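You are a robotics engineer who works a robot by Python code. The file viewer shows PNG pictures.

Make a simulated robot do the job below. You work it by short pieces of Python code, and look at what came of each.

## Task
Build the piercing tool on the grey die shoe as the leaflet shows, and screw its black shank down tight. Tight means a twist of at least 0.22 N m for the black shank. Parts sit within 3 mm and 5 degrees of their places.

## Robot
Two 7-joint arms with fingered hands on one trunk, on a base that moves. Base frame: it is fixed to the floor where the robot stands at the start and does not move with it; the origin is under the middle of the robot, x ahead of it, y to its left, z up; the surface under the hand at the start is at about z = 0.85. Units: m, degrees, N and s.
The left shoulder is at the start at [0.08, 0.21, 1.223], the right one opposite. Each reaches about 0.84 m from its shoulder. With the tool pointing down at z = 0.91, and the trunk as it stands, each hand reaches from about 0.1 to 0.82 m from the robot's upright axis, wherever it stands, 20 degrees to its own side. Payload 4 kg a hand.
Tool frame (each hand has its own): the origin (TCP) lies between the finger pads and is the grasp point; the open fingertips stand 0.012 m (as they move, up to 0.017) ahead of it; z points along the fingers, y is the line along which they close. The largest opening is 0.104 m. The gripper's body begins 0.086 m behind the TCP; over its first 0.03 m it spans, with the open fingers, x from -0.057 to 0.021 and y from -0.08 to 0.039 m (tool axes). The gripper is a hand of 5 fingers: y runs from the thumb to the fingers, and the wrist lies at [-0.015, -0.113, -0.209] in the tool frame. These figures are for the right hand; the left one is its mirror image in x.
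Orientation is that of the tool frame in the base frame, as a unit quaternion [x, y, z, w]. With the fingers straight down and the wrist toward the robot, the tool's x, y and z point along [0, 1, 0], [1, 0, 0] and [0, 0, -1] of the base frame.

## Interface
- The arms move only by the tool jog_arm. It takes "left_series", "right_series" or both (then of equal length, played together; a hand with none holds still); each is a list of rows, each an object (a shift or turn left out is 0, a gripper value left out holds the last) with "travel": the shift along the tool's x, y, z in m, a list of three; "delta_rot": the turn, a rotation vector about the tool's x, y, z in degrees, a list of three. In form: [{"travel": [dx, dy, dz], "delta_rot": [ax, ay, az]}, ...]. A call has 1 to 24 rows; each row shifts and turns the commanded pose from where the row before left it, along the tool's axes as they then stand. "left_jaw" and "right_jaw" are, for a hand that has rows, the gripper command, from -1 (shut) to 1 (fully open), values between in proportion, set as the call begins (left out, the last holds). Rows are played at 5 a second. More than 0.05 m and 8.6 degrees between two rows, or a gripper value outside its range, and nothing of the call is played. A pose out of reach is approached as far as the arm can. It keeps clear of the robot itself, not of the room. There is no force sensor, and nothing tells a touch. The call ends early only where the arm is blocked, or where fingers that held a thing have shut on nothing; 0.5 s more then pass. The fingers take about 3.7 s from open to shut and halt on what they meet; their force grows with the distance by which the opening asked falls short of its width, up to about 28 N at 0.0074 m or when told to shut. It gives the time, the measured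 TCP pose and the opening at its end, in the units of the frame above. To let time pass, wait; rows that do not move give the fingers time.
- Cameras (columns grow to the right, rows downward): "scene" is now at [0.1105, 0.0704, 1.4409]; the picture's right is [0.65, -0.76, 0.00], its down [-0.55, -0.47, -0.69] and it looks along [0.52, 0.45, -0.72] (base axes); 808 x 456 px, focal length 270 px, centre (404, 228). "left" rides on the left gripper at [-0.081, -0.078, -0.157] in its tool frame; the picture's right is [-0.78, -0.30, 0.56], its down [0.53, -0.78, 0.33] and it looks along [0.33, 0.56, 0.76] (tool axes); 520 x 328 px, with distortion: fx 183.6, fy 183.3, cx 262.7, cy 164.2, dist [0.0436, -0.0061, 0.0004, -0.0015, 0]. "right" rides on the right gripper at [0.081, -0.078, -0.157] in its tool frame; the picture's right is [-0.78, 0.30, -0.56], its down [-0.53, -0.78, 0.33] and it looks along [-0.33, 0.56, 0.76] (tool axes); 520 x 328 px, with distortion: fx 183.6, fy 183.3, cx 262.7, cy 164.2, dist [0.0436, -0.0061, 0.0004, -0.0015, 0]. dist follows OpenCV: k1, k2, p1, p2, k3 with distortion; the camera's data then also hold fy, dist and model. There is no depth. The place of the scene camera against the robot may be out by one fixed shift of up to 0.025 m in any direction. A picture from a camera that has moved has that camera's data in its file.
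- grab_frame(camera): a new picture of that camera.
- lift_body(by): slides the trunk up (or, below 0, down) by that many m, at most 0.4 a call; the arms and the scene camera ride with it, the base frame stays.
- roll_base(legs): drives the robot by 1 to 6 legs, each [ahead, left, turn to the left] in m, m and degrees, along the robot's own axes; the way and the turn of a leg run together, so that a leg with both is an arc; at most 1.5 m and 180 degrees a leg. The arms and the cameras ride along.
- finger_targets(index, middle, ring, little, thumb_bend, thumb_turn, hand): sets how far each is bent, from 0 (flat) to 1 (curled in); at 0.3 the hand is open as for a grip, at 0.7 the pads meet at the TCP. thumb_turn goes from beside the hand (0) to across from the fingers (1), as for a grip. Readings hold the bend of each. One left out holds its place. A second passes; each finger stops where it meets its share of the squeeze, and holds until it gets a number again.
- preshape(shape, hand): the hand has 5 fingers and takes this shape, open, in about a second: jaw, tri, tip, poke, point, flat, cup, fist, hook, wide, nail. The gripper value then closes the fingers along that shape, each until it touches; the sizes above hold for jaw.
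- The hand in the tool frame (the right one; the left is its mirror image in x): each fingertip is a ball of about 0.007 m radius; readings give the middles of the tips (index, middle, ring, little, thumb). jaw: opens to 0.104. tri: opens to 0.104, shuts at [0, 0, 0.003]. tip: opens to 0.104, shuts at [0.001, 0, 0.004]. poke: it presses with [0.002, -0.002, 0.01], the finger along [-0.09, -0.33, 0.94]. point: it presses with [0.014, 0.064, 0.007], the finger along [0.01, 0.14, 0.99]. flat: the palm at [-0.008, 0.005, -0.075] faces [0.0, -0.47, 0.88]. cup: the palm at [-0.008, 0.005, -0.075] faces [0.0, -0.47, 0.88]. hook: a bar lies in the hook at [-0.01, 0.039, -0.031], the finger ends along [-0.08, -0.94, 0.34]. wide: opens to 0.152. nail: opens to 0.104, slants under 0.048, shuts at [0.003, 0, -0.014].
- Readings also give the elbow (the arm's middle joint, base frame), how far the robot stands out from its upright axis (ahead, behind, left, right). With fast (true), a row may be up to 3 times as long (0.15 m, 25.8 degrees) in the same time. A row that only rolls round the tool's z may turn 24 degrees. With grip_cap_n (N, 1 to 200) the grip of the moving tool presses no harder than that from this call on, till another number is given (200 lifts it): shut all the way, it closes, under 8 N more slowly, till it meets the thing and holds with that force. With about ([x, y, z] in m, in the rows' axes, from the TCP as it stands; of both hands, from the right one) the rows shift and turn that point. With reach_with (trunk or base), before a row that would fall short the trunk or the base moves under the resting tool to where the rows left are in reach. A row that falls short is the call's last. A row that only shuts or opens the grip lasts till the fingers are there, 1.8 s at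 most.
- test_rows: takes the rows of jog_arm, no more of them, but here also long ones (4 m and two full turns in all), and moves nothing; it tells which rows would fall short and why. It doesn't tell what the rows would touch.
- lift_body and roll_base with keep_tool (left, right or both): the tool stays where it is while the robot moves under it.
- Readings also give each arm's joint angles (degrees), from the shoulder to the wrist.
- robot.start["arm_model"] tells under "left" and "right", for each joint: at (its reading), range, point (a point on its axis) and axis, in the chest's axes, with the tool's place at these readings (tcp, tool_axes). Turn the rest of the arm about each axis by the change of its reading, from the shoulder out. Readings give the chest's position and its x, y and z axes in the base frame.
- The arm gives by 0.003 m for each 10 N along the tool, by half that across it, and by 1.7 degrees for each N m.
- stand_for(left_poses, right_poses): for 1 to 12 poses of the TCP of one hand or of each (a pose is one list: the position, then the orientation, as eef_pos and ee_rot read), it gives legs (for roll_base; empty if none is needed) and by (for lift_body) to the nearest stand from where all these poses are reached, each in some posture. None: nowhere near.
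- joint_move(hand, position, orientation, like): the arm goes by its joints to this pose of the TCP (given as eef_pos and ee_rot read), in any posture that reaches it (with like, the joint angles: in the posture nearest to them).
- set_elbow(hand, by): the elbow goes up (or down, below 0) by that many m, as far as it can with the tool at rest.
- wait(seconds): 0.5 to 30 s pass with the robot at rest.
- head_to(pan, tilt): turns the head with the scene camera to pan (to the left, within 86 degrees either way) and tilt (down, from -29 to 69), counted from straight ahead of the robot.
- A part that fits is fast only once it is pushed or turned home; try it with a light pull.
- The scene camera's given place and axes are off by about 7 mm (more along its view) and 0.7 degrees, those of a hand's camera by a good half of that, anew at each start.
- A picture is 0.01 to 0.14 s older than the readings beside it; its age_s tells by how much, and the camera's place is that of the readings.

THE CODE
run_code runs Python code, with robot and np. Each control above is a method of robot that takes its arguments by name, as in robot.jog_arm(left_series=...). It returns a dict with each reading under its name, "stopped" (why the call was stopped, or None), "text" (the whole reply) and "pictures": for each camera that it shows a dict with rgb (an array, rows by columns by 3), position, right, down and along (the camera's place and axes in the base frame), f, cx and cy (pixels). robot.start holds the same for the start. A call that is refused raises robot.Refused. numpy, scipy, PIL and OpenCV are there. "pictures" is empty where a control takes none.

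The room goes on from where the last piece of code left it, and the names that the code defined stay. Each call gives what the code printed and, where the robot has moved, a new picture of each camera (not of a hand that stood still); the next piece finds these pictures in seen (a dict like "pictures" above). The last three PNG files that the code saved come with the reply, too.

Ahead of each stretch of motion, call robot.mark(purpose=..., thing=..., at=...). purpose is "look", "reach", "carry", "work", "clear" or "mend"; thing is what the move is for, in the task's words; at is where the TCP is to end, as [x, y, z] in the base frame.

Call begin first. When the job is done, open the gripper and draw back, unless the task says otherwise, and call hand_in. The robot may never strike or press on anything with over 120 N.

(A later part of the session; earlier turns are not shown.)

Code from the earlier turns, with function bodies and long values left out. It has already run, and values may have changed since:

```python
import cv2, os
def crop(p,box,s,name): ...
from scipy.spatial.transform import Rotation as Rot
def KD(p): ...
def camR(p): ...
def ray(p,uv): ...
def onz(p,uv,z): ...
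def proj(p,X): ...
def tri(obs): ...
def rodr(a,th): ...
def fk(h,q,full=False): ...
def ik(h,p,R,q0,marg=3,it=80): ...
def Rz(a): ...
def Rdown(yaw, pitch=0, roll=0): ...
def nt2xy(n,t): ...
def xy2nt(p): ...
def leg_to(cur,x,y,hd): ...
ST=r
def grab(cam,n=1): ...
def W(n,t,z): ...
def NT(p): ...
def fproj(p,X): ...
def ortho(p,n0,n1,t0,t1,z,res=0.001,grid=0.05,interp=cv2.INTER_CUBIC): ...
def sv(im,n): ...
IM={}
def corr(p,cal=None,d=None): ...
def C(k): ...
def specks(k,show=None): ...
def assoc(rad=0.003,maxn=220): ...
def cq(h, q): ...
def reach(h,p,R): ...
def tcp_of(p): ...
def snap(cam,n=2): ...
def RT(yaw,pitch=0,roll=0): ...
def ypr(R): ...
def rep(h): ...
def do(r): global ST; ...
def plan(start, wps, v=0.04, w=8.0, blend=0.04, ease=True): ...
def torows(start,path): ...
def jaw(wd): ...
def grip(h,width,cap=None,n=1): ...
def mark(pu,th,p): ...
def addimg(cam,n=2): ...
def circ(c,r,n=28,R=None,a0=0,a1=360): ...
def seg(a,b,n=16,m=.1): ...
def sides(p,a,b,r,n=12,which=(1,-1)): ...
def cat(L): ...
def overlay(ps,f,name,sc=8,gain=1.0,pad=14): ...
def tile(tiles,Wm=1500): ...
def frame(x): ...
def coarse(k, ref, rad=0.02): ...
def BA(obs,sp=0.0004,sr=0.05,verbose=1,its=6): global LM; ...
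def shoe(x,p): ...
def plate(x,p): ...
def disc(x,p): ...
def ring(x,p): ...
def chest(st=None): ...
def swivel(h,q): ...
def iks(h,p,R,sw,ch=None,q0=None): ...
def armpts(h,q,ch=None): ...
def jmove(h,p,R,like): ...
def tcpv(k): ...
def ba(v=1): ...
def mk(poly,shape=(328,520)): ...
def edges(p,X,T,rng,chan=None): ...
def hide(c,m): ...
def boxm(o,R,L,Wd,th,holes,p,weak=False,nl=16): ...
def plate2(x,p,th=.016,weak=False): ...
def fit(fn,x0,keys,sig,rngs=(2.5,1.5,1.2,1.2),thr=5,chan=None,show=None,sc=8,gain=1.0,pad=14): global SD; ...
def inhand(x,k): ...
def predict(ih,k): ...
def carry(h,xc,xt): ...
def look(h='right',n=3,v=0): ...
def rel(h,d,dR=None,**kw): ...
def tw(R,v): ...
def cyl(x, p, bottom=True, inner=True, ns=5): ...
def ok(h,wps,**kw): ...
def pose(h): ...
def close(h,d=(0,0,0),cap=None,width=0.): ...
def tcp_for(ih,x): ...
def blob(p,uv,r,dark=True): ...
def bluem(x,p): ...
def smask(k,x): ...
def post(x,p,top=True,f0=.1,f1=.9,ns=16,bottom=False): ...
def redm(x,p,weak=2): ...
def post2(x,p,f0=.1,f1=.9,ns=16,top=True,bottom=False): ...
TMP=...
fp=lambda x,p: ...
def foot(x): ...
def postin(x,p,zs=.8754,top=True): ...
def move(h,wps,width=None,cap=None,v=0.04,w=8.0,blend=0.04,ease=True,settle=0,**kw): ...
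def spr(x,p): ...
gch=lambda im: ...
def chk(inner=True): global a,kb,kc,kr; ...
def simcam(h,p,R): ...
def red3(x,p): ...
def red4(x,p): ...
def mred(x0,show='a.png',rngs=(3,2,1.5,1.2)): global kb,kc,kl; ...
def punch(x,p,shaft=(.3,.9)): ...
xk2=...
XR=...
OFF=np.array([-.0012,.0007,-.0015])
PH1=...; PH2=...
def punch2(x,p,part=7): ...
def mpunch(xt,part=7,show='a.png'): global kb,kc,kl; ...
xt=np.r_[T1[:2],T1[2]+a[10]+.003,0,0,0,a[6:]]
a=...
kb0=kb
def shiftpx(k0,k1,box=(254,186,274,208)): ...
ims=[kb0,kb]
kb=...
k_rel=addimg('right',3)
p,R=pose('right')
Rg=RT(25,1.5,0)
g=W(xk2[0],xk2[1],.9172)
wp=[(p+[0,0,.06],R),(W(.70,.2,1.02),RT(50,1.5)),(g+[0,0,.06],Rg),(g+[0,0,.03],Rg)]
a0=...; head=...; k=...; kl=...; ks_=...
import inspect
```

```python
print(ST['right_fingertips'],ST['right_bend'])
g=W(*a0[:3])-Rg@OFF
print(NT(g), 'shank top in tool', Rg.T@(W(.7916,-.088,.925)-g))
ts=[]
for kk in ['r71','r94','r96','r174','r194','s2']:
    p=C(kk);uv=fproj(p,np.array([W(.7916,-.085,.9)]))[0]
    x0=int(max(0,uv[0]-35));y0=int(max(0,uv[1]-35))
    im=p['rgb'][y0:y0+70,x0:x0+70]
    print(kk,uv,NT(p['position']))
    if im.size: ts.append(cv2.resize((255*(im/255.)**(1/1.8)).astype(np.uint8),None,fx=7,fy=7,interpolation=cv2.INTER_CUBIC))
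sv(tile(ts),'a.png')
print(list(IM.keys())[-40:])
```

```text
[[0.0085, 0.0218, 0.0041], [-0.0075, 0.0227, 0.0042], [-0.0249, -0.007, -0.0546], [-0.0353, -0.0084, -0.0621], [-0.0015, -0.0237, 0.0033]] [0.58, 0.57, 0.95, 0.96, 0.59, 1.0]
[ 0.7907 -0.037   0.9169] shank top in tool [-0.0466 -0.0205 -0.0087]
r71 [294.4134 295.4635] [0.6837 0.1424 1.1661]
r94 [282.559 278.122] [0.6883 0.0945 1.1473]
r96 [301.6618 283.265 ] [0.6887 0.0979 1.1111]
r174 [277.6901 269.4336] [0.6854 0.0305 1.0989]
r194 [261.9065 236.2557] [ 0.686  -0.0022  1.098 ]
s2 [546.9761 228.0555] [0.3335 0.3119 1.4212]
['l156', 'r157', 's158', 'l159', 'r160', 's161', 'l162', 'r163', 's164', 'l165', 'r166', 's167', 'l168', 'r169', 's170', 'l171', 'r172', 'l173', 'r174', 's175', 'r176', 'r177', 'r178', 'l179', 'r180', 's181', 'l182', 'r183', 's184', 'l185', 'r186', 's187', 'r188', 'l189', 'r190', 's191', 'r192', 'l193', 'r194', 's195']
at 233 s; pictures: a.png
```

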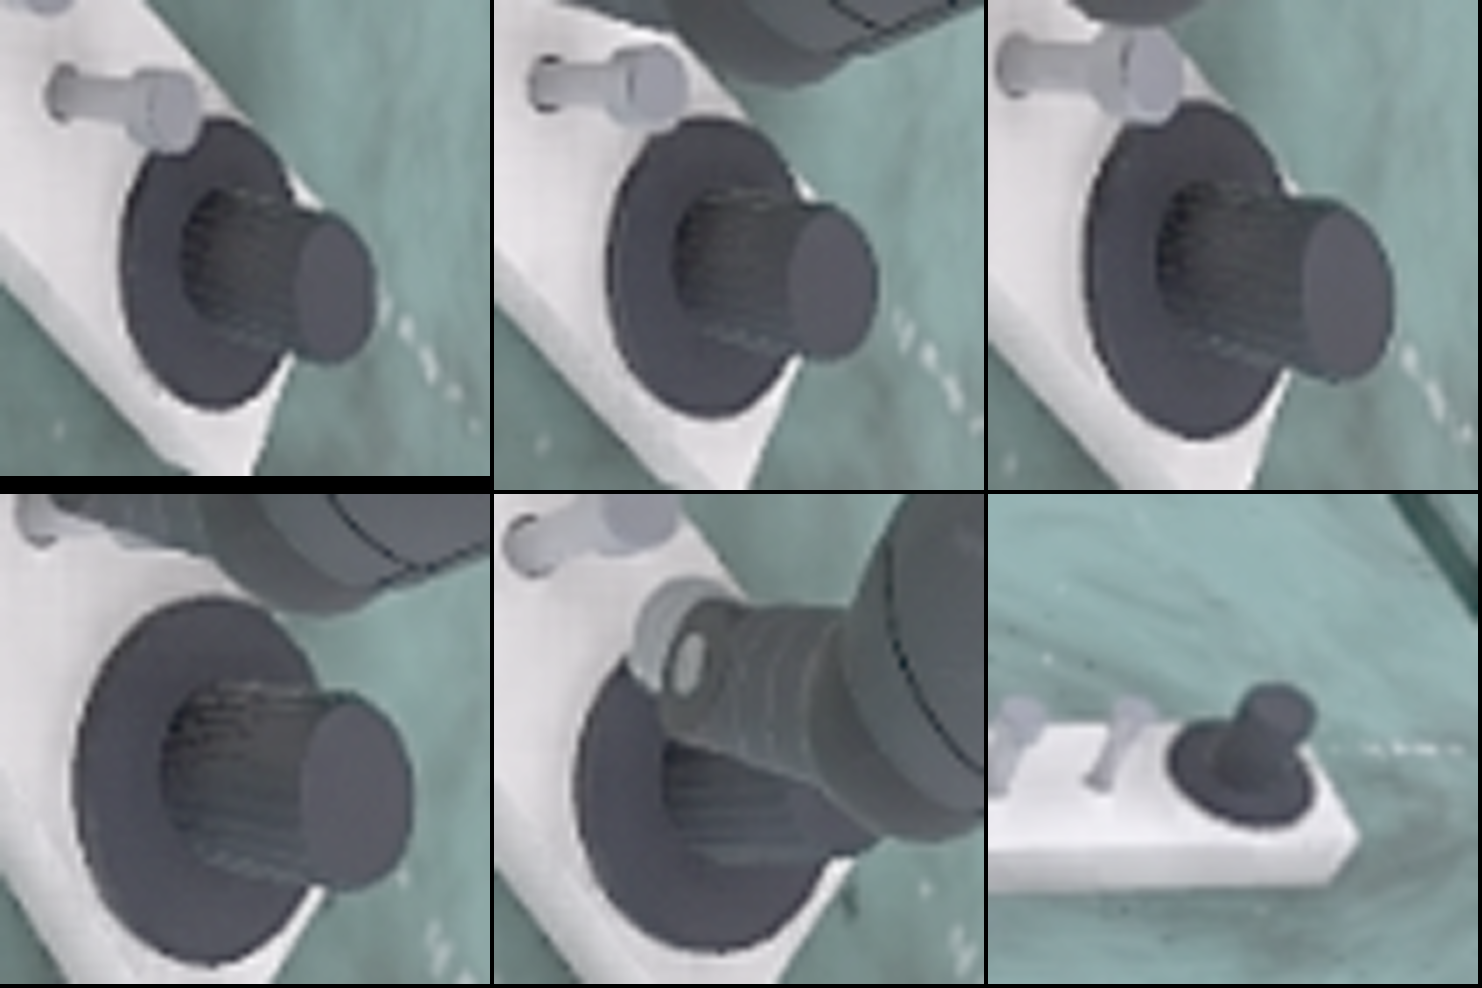

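```python
def shank(x,p,stud=False):
    o,R=frame(x);r,h,rf,hf=x[6:10];z=R[:,2];cam=p['position']
    b=o-z*h;b2=b-z*hf
    def occl(X):
        # hidden behind the knob?
        out=np.zeros(len(X),bool)
        for f in np.linspace(0.02,1,14):
            hh=(X-b)@z;hc=(cam-b)@z
            s=(f*h-hh)/(hc-hh);Y=X+(cam-X)*s[:,None]-b
            out|=(np.linalg.norm(Y-np.outer(Y@z,z),axis=1)<r*1.12)&(s>0)
        return out
    cf=circ(b,rf,48,R);cb=circ(b2,rf,48,R)
    L=[circ(o,r,32,R),sides(p,o-z*h*.1,o-z*h*.9,r,10),hide(cf,(((cf[0]-b)*(cam-cf[0])).sum(1)>0)|occl(cf[0])),hide(cb,((cb[0]-b2)*(cam-cb[0])).sum(1)<0)]
    return cat(L)
KS=['r71','r94','r96','r174','s2']
obs=[('r71',(259+336/7,260+287/7)),('r94',(247+(833-494)/7,243+281/7)),('r96',(266+(1348-988)/7,248+290/7)),('r174',(242+355/7,234+(793-494)/7)),('s2',(511+(1280-988)/7,193+(712-494)/7))]
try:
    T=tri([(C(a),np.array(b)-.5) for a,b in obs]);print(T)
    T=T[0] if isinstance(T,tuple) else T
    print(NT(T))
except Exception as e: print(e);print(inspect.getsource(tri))
xs0=np.r_[NT(T),0,0,0,.013,.033,.028,.003]
xs,inf=fit(shank,xs0,KS,[.003,.003,.003,0,.5,.5,.002,.004,.002,.002],rngs=(3,2,1.5,1.2,1.2),thr=3,show='a.png',gain=1.7,sc=7,pad=8)
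print(xs,inf,SD)
```

```text
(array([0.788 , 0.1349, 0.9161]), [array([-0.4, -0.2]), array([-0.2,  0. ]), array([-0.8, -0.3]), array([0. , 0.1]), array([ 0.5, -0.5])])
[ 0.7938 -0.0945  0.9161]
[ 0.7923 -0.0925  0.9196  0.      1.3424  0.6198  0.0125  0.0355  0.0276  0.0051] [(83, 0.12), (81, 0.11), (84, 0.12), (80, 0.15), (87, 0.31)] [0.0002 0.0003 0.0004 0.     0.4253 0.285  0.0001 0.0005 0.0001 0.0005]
at 233 s; pictures: a.png
```

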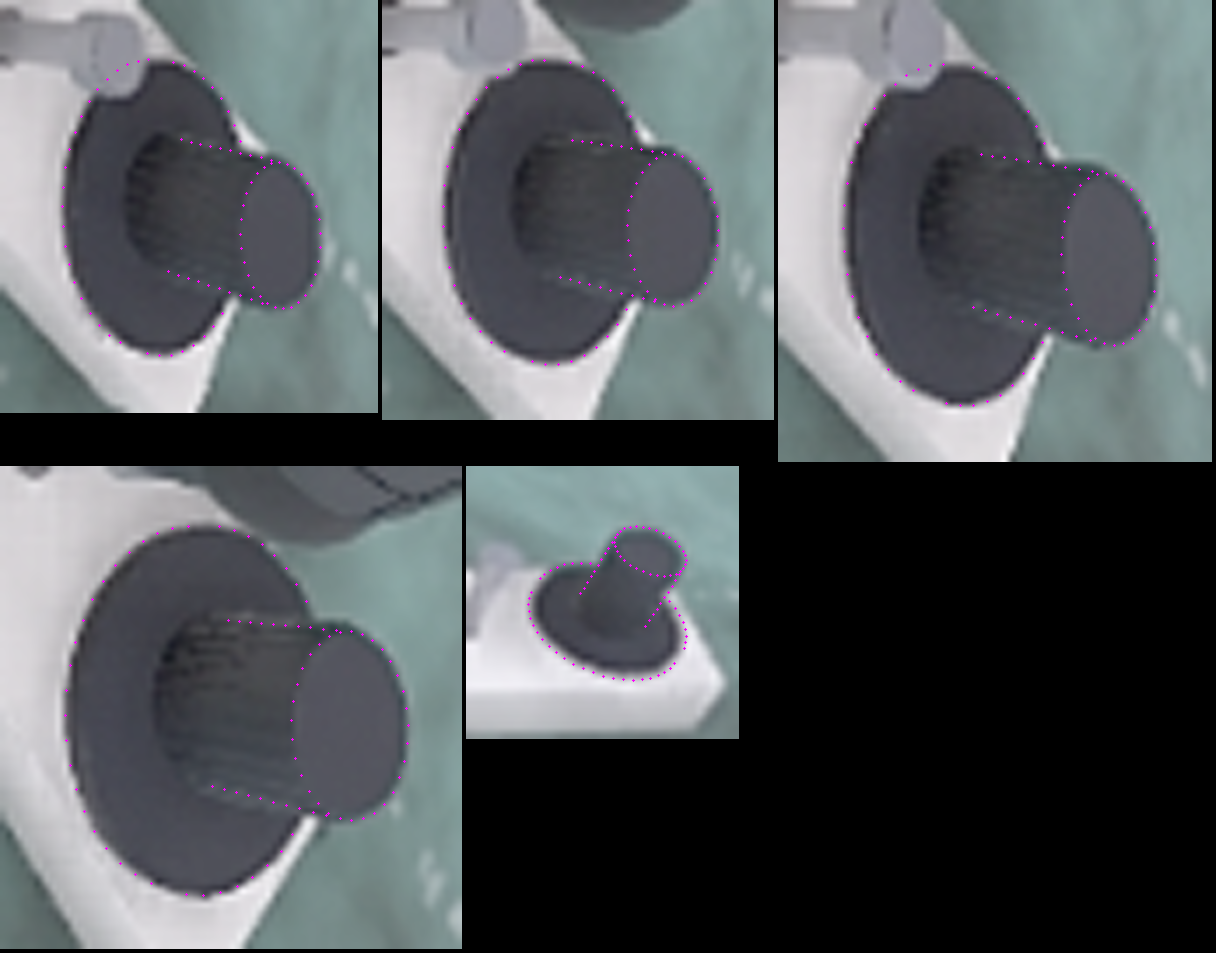

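```python
g=W(*a0[:3])-Rg@OFF
mark('reach','small punch',g)
move('right',[(g,Rg)],v=.009)
k=addimg('right',3);ba(0);IM[k]['mask']=TMP
a,inf=fit(lambda x,p:punch(x,p,(.5,.9)),a0,[k],[.002,.002,0,0,0,0,0,0,0,0],rngs=(3,2,1.5,1.2),show='a.png',sc=10,gain=1.3,pad=35)
d=inhand(a,k)[0];print(a,inf,d)
```

```text
right nt [ 0.7901 -0.0358  0.9152] ypr [25.12  1.38 -0.07] w 0.0292 q [71.5, 50.0, -78.8, 65.9, 69.7, -48.8, -34.2] elb [ 0.3869 -0.114   1.1471] chest 1.3444 stop None t 234.4
[ 0.7919 -0.0379  0.9184  0.      0.0347 -0.2057  0.0076  0.005   0.0044  0.041 ] [(37, 0.1)] [-0.0017  0.0012 -0.0028]
at 234 s; pictures: scene, right, a.png
```

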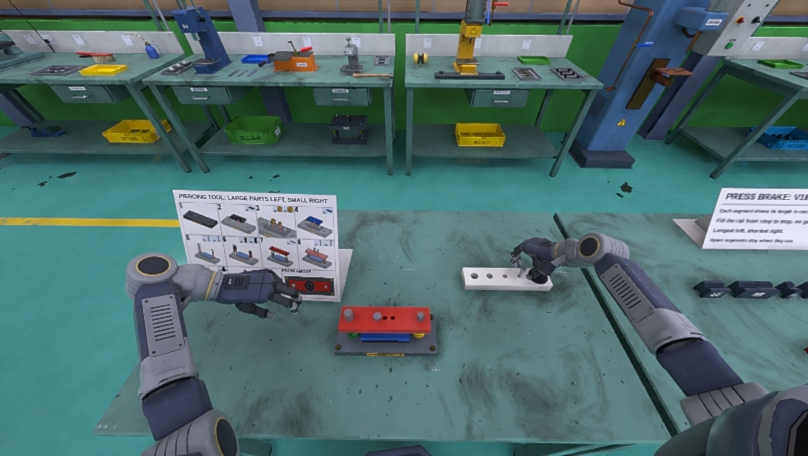

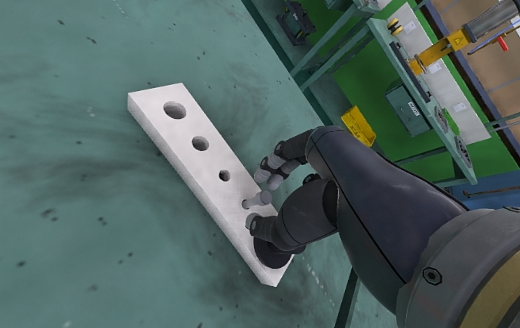

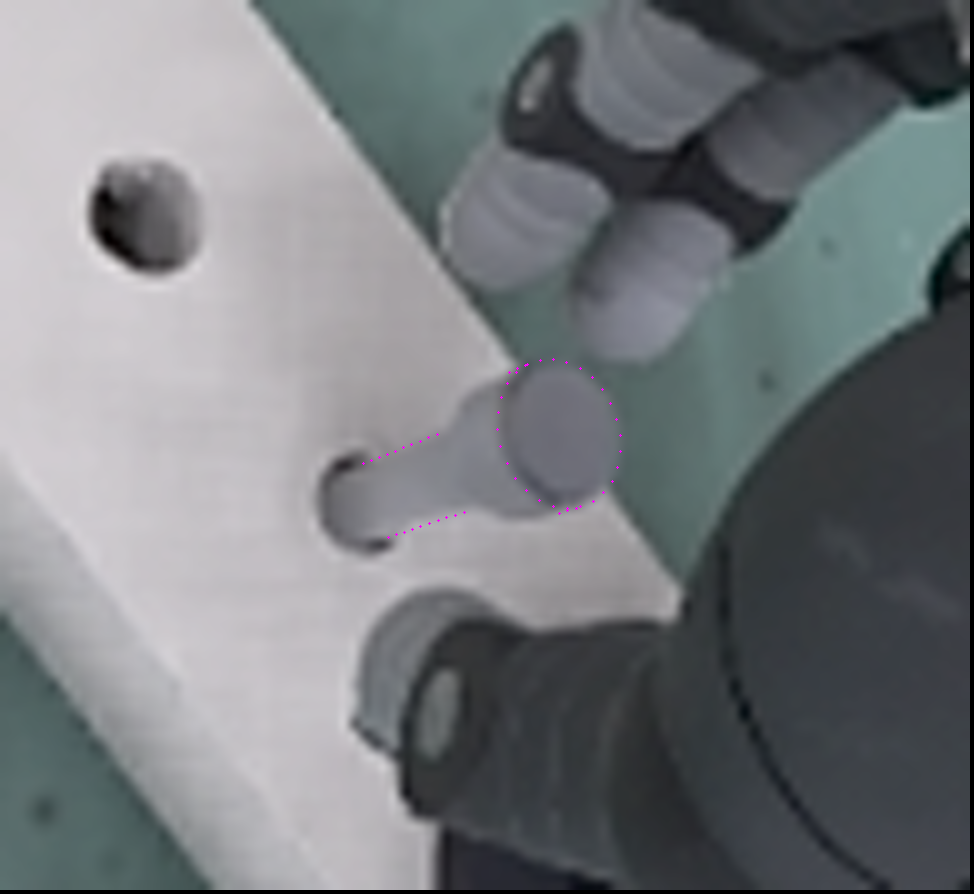

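```python
close('right',(d-OFF)*.85,cap=10)
k=addimg('right',3);ba(0);IM[k]['mask']=TMP
a1,inf=fit(lambda x,p:punch(x,p,(.5,.9)),a,[k],[.002,.002,0.0003,0,3,3,0,0,0,0],rngs=(3,2,1.5,1.2),show='a.png',sc=10,gain=1.3,pad=35)
ih=inhand(a1,k);print(a1,inf,ih)
```

```text
right nt [ 0.7919 -0.0367  0.9169] ypr [25.02  1.43 -0.21] w 0.0062 q [71.3, 50.2, -78.6, 65.7, 69.8, -48.9, -34.1] elb [ 0.3904 -0.1127  1.1481] chest 1.3443 stop None t 236.6
[[0.0085, 0.01, 0.0043], [-0.0084, 0.0109, 0.0042], [-0.0242, -0.008, -0.06], [-0.0353, -0.0074, -0.0659], [0.0005, -0.0105, 0.0023]] [0.69, 0.67, 0.98, 0.99, 0.68, 1.0]
[ 0.7949 -0.0385  0.9184  0.      4.3497 12.5878  0.0076  0.005   0.0044  0.041 ] [(41, 0.21)] (array([-0.0026,  0.0026, -0.0012]), array([[-0.4044,  0.8999, -0.1635],
       [ 0.8824,  0.4309,  0.1892],
       [ 0.2407, -0.0678, -0.9682]]))
at 237 s; pictures: scene, right, a.png
```

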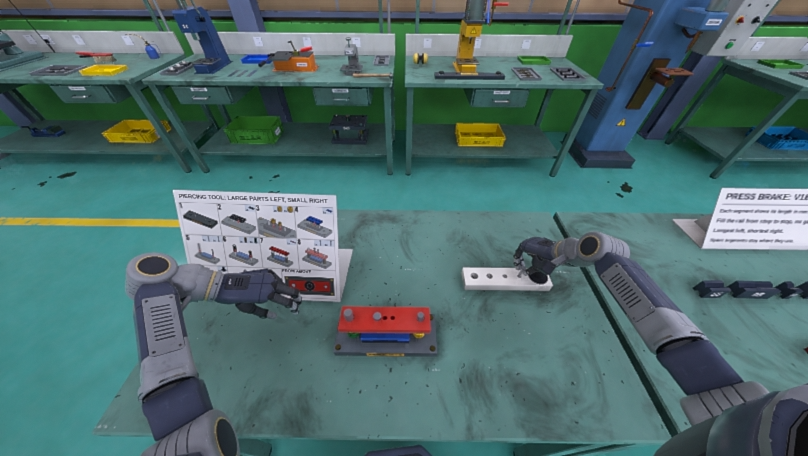

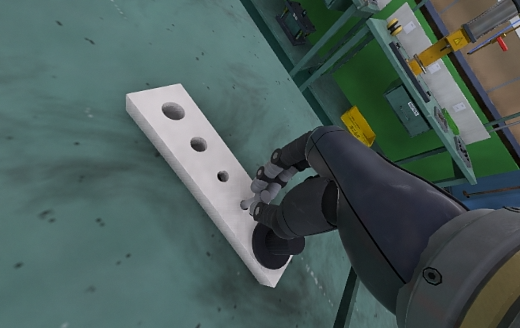

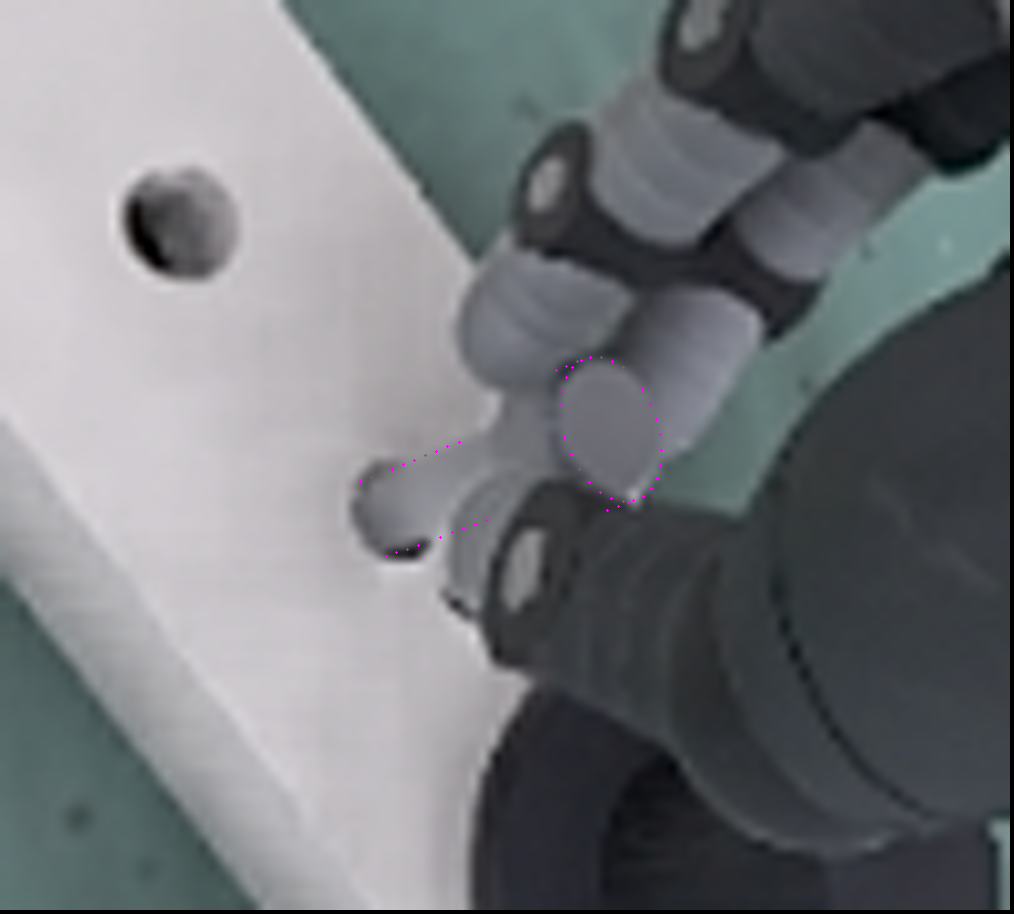

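```python
mark('carry','small punch',PH2+[0,0,.014])
rel('right',[.0015,0,.04],v=.008)
k,ks_=look();IM[k]['mask']=TMP
x=np.r_[predict(ih,k)[:3],0,1,3,.0076,.0044,.003,.045,.0626]
a2,inf=fit(punch2,x,[k,ks_],[.002,.002,.001,0,3,3,0,0,.0005,0,0],rngs=(3,2,1.5,1.2),show='a.png',sc=10,gain=1.3,pad=22)
print(a2,inf,inhand(a2,k),ST['right_fingertips'])
```

```text
right nt [ 0.7926 -0.0372  0.9566] ypr [24.99  1.49 -0.23] w 0.0058 q [72.2, 53.2, -77.0, 70.6, 69.1, -53.5, -29.8] elb [ 0.3882 -0.1209  1.1606] chest 1.3443 stop None t 238.2
[ 0.7961 -0.0389  0.9585  0.      1.2279  3.8003  0.0076  0.0044  0.0028  0.045   0.0626] [(65, 0.11), (49, 0.16)] (array([-0.0026,  0.0029, -0.0015]), array([[-0.4206,  0.9058, -0.0517],
       [ 0.9027,  0.4235,  0.0765],
       [ 0.0912, -0.0144, -0.9957]])) [[0.0085, 0.01, 0.0043], [-0.0076, 0.0113, 0.0038], [-0.0247, -0.0053, -0.0652], [-0.037, -0.0047, -0.0713], [0.0005, -0.0105, 0.0023]]
at 238 s; pictures: scene, right, a.png
```

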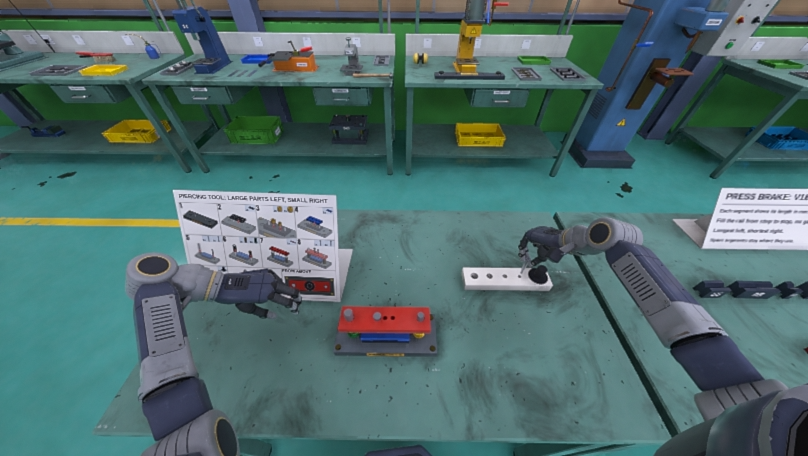

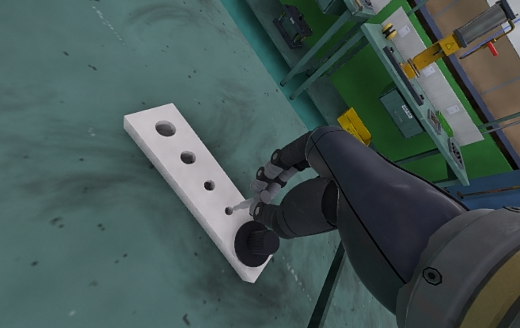

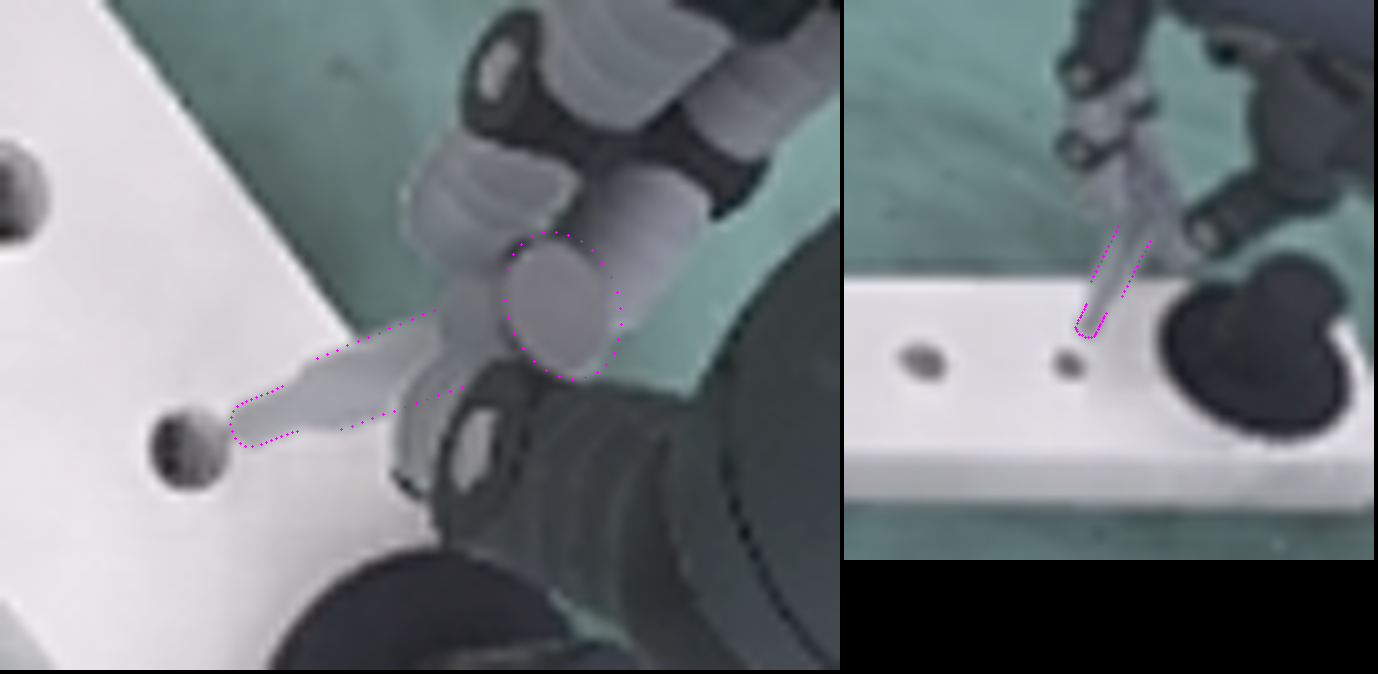

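```python
ih=inhand(a2,k)
def upright(R,zin):
    z=R@zin;ax=np.cross(z,[0,0,1]);return Rot.from_rotvec(ax/np.linalg.norm(ax)*np.arccos(z[2])).as_matrix()@R
Rp=upright(RT(22,0,0),ih[1][:,2]);print(ypr(Rp))
p,R=pose('right');pe=PH2+[0,0,.075]-Rp@ih[0]
wp=[(p+W(-.01,.02,.085),R),(pe+[0,0,.026],Rp),(pe,Rp)]
if ok('right',wp):
    move('right',wp,v=.03)
    USE_SC=True
    k=addimg('right',1)
    xt=np.r_[predict(ih,k),a2[6:]];xt[3]=0
    a3=mpunch(xt)
    print(NT(PH2))
```

```text
[22.1139  4.3901 -2.97  ]
right nt [0.6146 0.3271 1.0263] ypr [22.3   4.36 -2.97] w 0.0056 q [33.4, 40.6, -91.8, 116.9, 6.8, -88.2, 54.0] elb [ 0.4734 -0.0045  1.1127] chest 1.3425 stop None t 242.8
[ 0.6176  0.326   1.0272  0.      0.4968 -0.6616  0.0071] [(63, 0.21), (48, 0.16), (23, 0.54)] tip [0.6184 0.3266 0.9646] inhand [-0.0022  0.0022 -0.0009]
[0.6192 0.3257 0.9533]
at 243 s; pictures: scene, right, a.png
```

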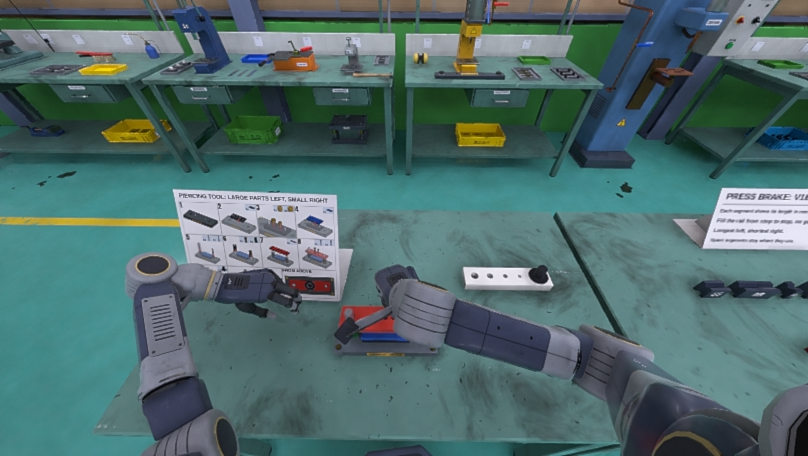

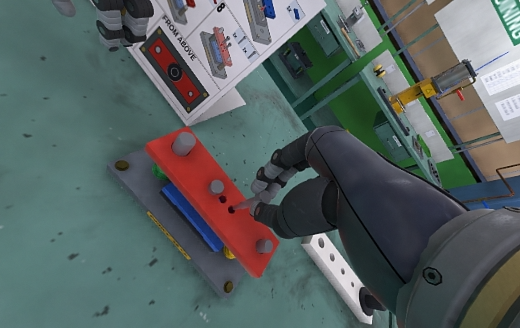

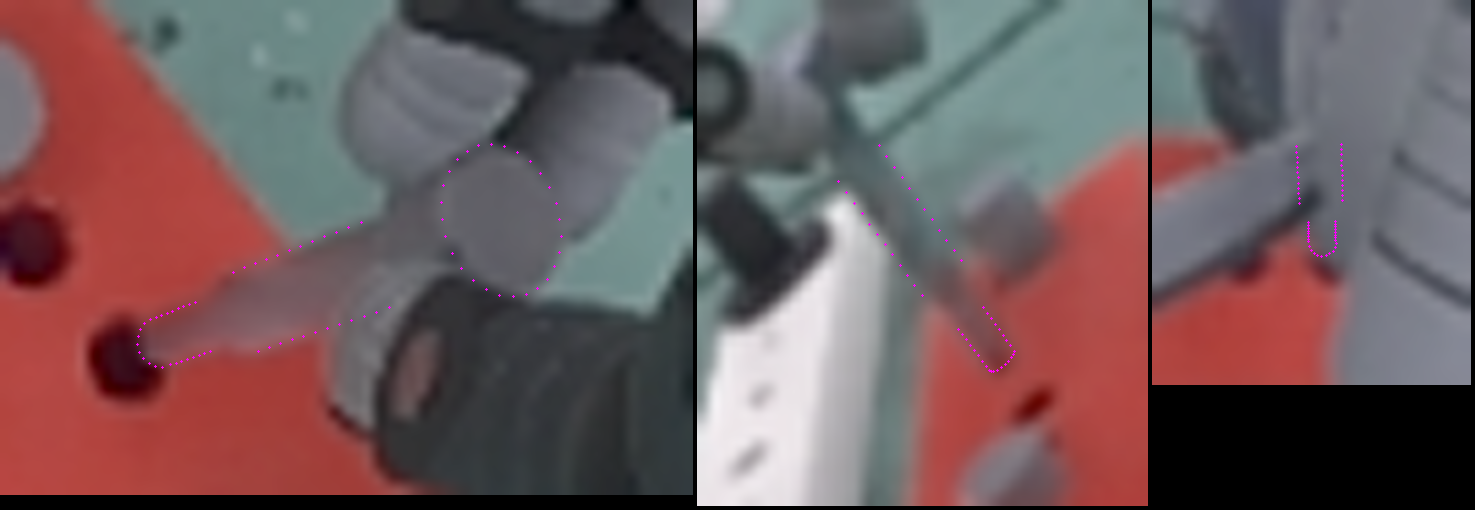

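```python
USE_SC=False
print([j['range'] for j in robot.start['arm_model']['right']['joints']] if 'joints' in robot.start['arm_model']['right'] else robot.start['arm_model']['right'])
xt=a3.copy();xt[6]=.0072
a3=mpunch(xt)
def holes(x,p):
    return cat([circ(W(x[0],x[1],x[2]),x[3],24),circ(W(x[0]-.018*np.sin(np.radians(XR[3])),x[1]+.018,x[2]),x[4],24)]) if p['cam']=='right' else circ(W(x[0],x[1],x[2]),x[3],24)
for ks in ([kb],[kl],[kb,kl]):
    h,inf=fit(holes,np.r_[NT(PH2),.0048,.0051],ks,[.001,.001,0,.0002,.0002],show='b.png',sc=14,gain=1.3);print(h,inf)
```

```text
{'at': [-65.89, 62.1, 20.98, 97.16, -53.14, -115.17, 9.61], 'range': [[-107.0, 107.0], [-66.0, 124.0], [-147.0, 147.0], [2.0, 147.0], [-164.0, 164.0], [-115.0, 115.0], [-172.0, 172.0]], 'point': [[0.0779, -0.2126, 0.0698], [0.078, -0.2125, -0.0002], [0.1106, -0.1398, -0.0421], [0.1765, 0.0248, -0.1565], [0.2117, 0.0224, -0.065], [0.3045, 0.0526, 0.1141], [0.3467, 0.0528, 0.0583]], 'axis': [[0.0016, 0.002, -1.0], [0.9128, -0.4084, 0.0006], [0.3617, 0.8076, -0.4657], [0.7844, -0.5336, -0.3162], [0.4549, 0.1484, 0.8781], [0.1331, -0.9863, 0.0977], [0.6035, 0.0025, -0.7974]], 'slides': [False, False, False, False, False, False, False], 'tcp': [0.4184, 0.0683, -0.0948], 'tool_axes': [[0.0, 1.0, 0.003], [1.0, 0.0, 0.0021], [0.0021, 0.003, -1.0]]}
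[ 0.6176  0.326   1.0273  0.      0.4988 -0.7366  0.0071] [(66, 0.2), (48, 0.19)] tip [0.6184 0.3266 0.9647] inhand [-0.0021  0.0022 -0.001 ]
[0.6199 0.3252 0.9533 0.0049 0.005 ] [(45, 0.11)]
[0.6193 0.3254 0.9533 0.0048 0.0051] [(24, 0.09)]
[0.6199 0.3252 0.9533 0.0049 0.005 ] [(45, 0.11), (24, 0.1)]
at 243 s; pictures: a.png, b.png
```

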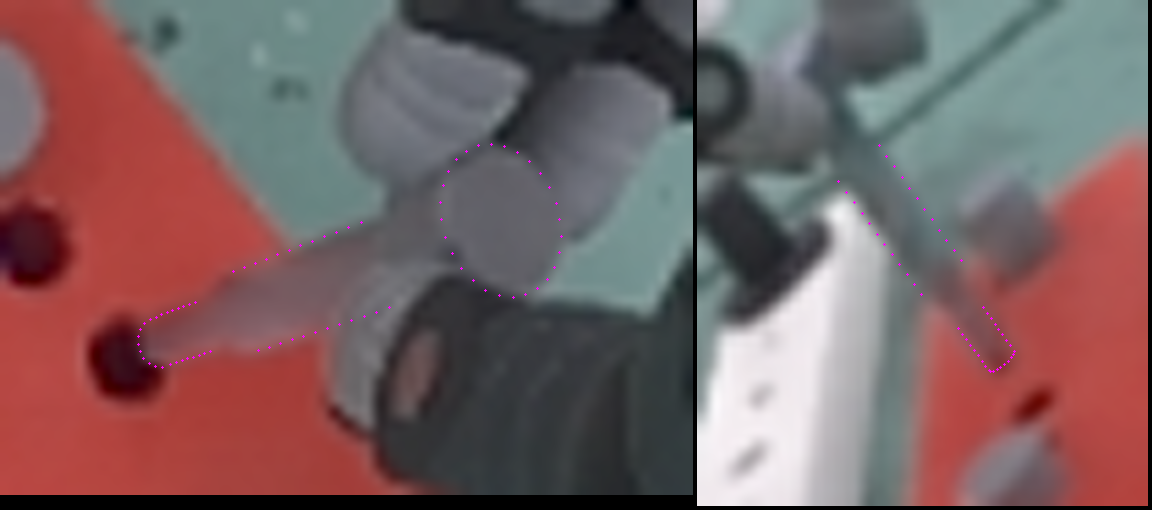

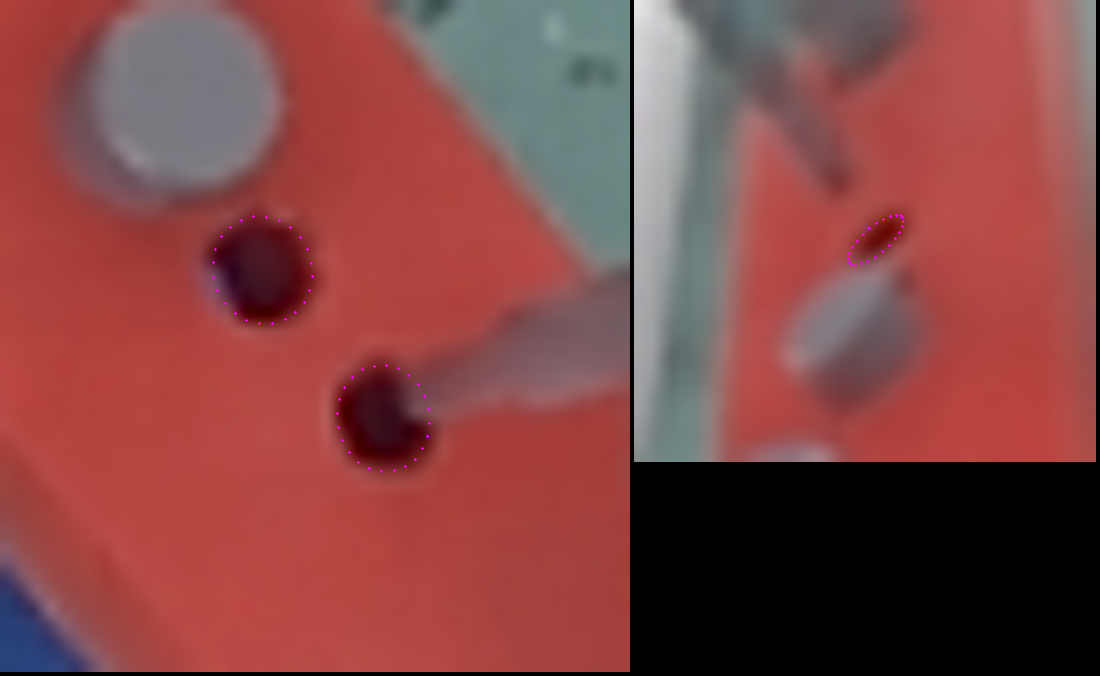

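```python
H2=np.array([.6197,.3253,.9533])
xt=a3.copy();xt[:3]=H2+[0,0,.0626+.003];xt[4:6]=0
xt[:2]=a3[:2]+(xt[:2]-a3[:2])*.8
move('right',[carry('right',a3,xt)],v=.005)
a4=mpunch(xt)
```

```text
right nt [0.6169 0.3259 1.0186] ypr [22.    3.32 -3.12] w 0.0062 q [33.3, 40.5, -91.5, 115.5, 7.4, -87.8, 53.6] elb [ 0.4734 -0.0045  1.1127] chest 1.3425 stop None t 243.5
[ 0.6201  0.3251  1.0204  0.     -0.7999 -1.1483  0.0072] [(63, 0.09), (46, 0.29)] tip [0.6213 0.3242 0.9578] inhand [-0.002   0.0022 -0.0011]
at 244 s; pictures: scene, right, a.png
```

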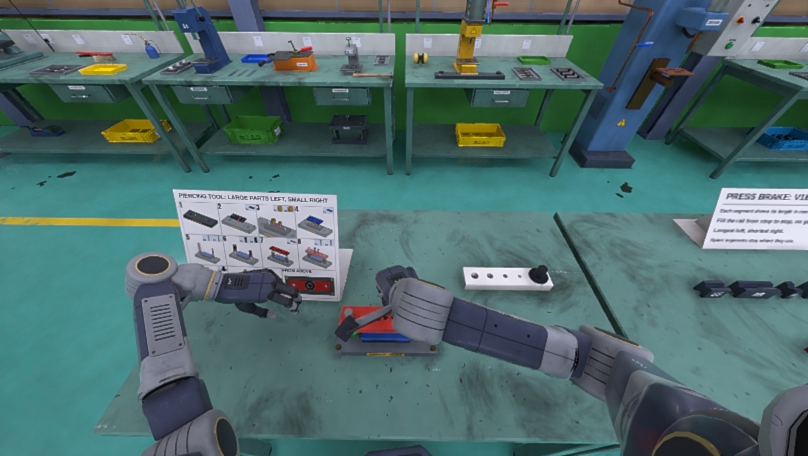

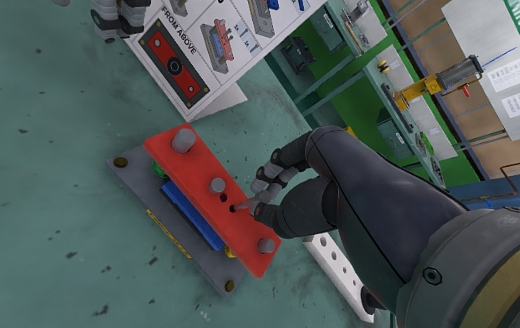

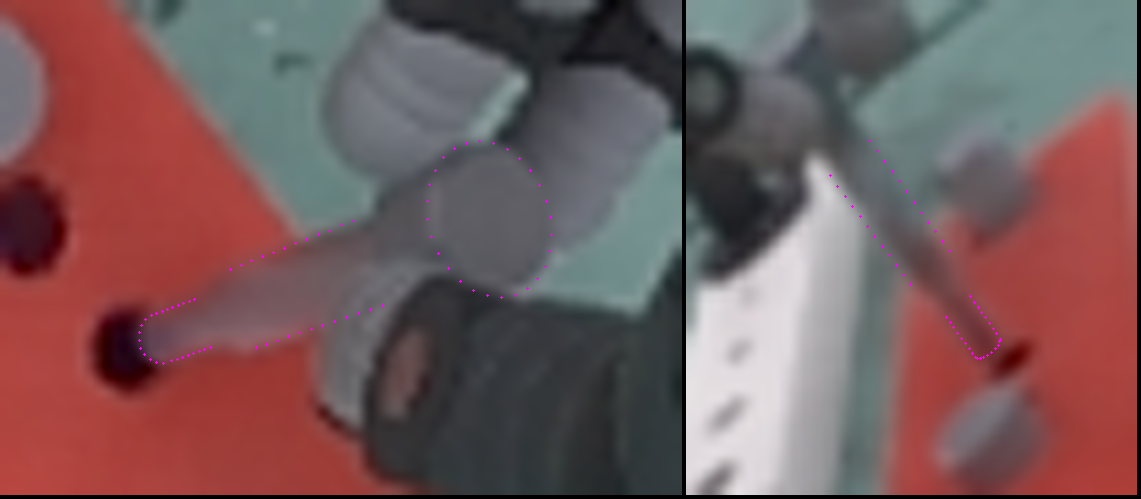

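```python
xt=a4.copy();xt[:2]=a4[:2]+(H2[:2]-a4[:2])*.65;xt[4:6]=a4[4:6]*.35;xt[2]=H2[2]+.0626+.001
x2=xt.copy();x2[2]-=.008
move('right',[carry('right',a4,xt),carry('right',a4,x2)],v=.004,ease=False,blend=.001)
a5=mpunch(x2,part=1)
```

```text
right nt [0.6168 0.3259 1.0075] ypr [21.93  2.94 -2.4 ] w 0.007 q [35.3, 39.2, -93.4, 114.3, 6.7, -85.3, 53.4] elb [ 0.4655 -0.0083  1.1092] chest 1.3425 stop None t 244.6
[ 0.6203  0.3249  1.0083  0.     -0.1139  0.7248  0.0074] [(40, 0.1), (24, 0.29)] tip [0.6195 0.3247 0.9458] inhand [-0.0022  0.0023 -0.0009]
at 245 s; pictures: scene, right, a.png
```

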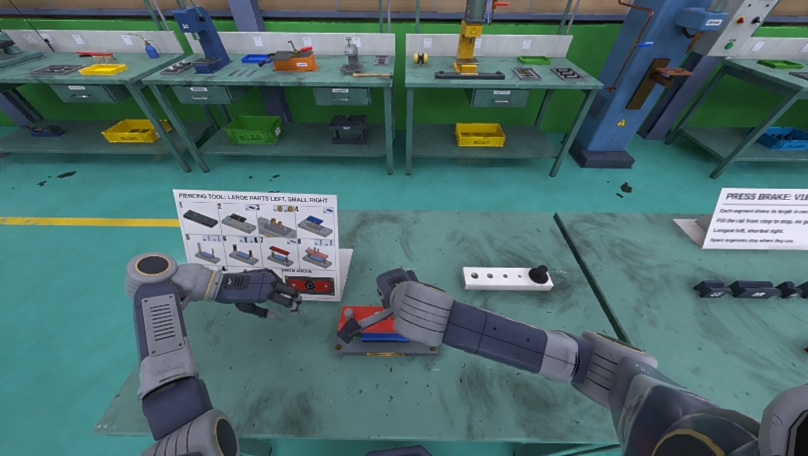

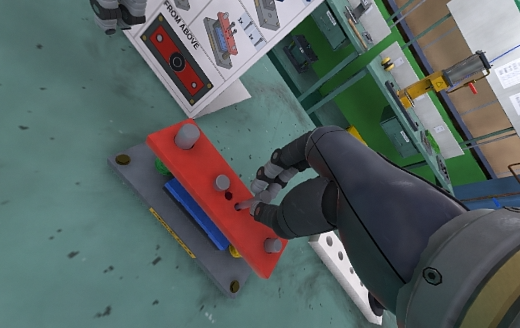

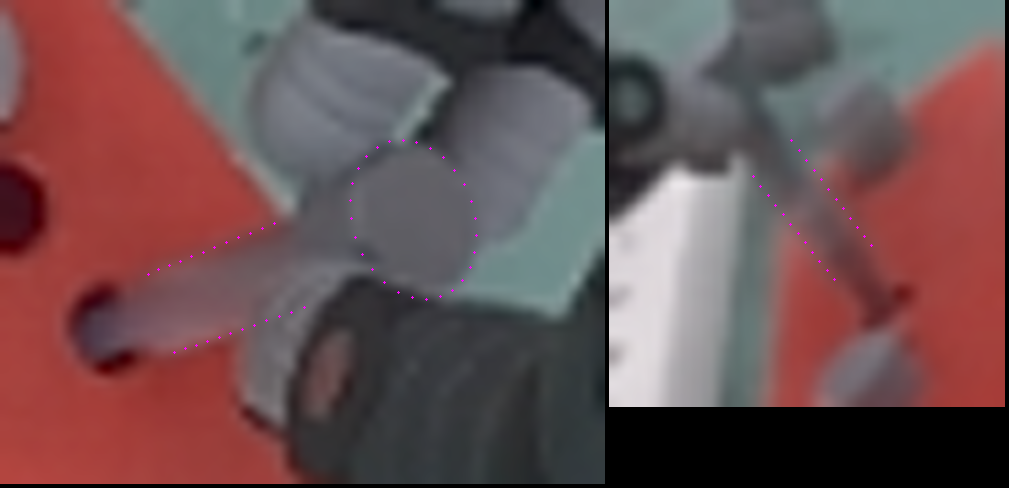

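```python
print(ST['right_fingertips'])
p,R=pose('right')
move('right',[(p+W(-.0004,.0003,-.006),R),(p+W(-.0004,.0003,.968-p[2]),R)],v=.005)
kl=addimg('left',3);k,ks_=look();IM[k]['mask']=TMP
print(ST['right_fingertips'])
ih=inhand(a5,kb);xp=predict(ih,k);print(xp)
overlay([k,kl],lambda p:np.r_[circ(W(*xp[:3]),.0075)[0],circ(W(*H2),.0049)[0]],'a.png',sc=10,gain=1.3,pad=30)
```

```text
[[0.0099, 0.0091, 0.0033], [-0.0095, 0.0102, 0.0039], [-0.0247, -0.0053, -0.0652], [-0.037, -0.0047, -0.0713], [0.0005, -0.0105, 0.0023]]
right nt [0.6174 0.3267 0.9666] ypr [21.93  3.02 -2.44] w 0.0054 q [39.4, 36.6, -100.4, 109.9, 2.4, -78.5, 55.3] elb [ 0.4487 -0.0139  1.1055] chest 1.3424 stop None t 246.7
[[0.0095, 0.0084, 0.0029], [-0.0095, 0.0102, 0.0039], [-0.0247, -0.0053, -0.0652], [-0.037, -0.0047, -0.0713], [-0.0017, -0.0113, 0.0029]]
[ 0.6201  0.3259  0.9686  0.0132 -0.1601  0.6965]
at 247 s; pictures: scene, right, a.png
```

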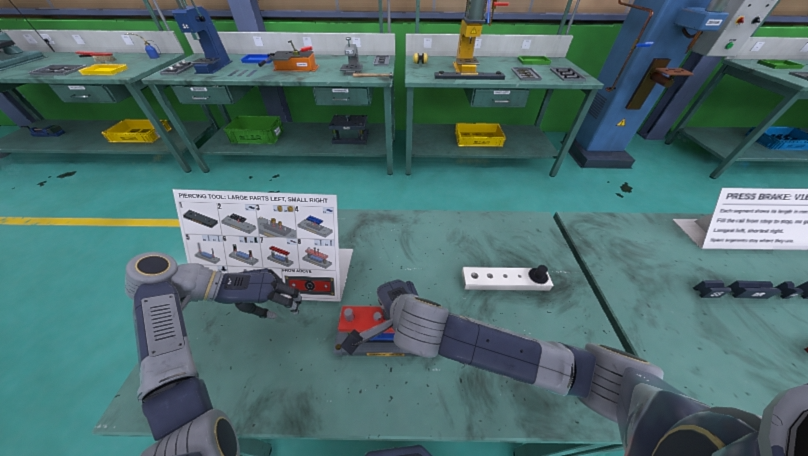

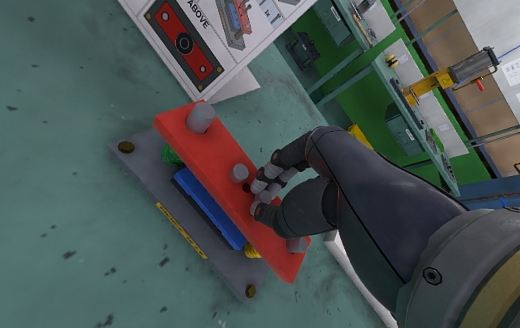

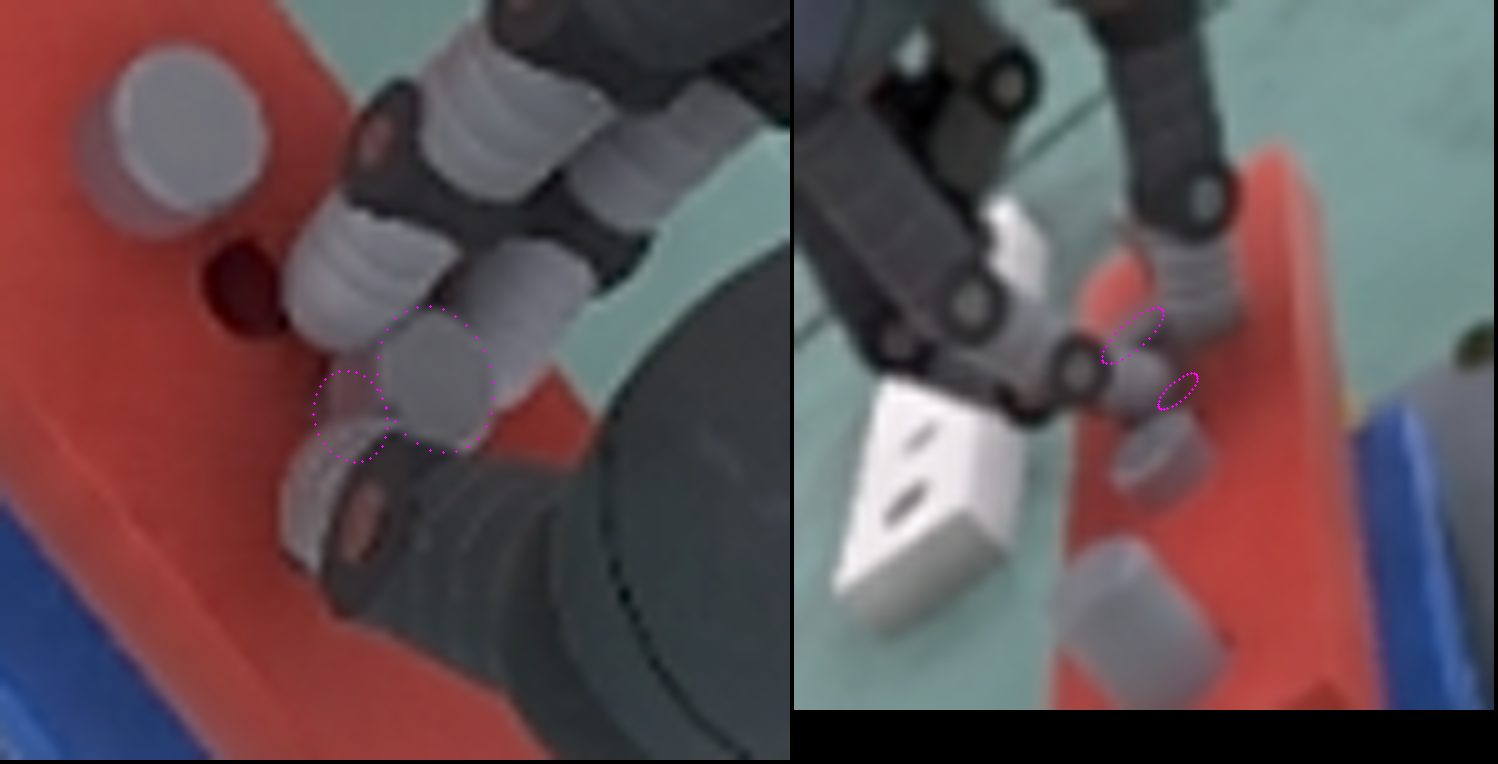

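```python
p,R=pose('right')
mark('clear','small punch',p+[0,0,.05])
grip('right',.026)
kl=addimg('left',3);k=addimg('right',3);ba(0)
b,inf=fit(head,[*H2[:2],.9633,0,0,0,.0075,.01,.0072],[k,kl],[.001,.001,.002,0,0,0,.0003,0,.0003],rngs=(3,2,1.5,1.2),show='a.png',sc=10,gain=1.3,pad=30);print(b,inf,NT(C(kl)['position']))
```

```text
right nt [0.6172 0.3273 0.9664] ypr [21.97  3.   -2.38] w 0.0265 q [39.3, 36.6, -100.3, 109.8, 2.4, -78.4, 55.3] elb [ 0.4476 -0.0148  1.1041] chest 1.3424 stop None t 248.2
[[0.0091, 0.0201, 0.004], [-0.0092, 0.0207, 0.0037], [-0.0251, -0.0054, -0.0558], [-0.037, -0.0078, -0.0633], [0.0003, -0.022, 0.0021]] [0.6, 0.6, 0.96, 0.97, 0.6, 1.0]
[0.6189 0.3254 0.9635 0.     0.     0.     0.007  0.01   0.0075] [(47, 0.15), (45, 0.13)] [0.5135 0.6797 1.1034]
at 248 s; pictures: scene, right, a.png
```

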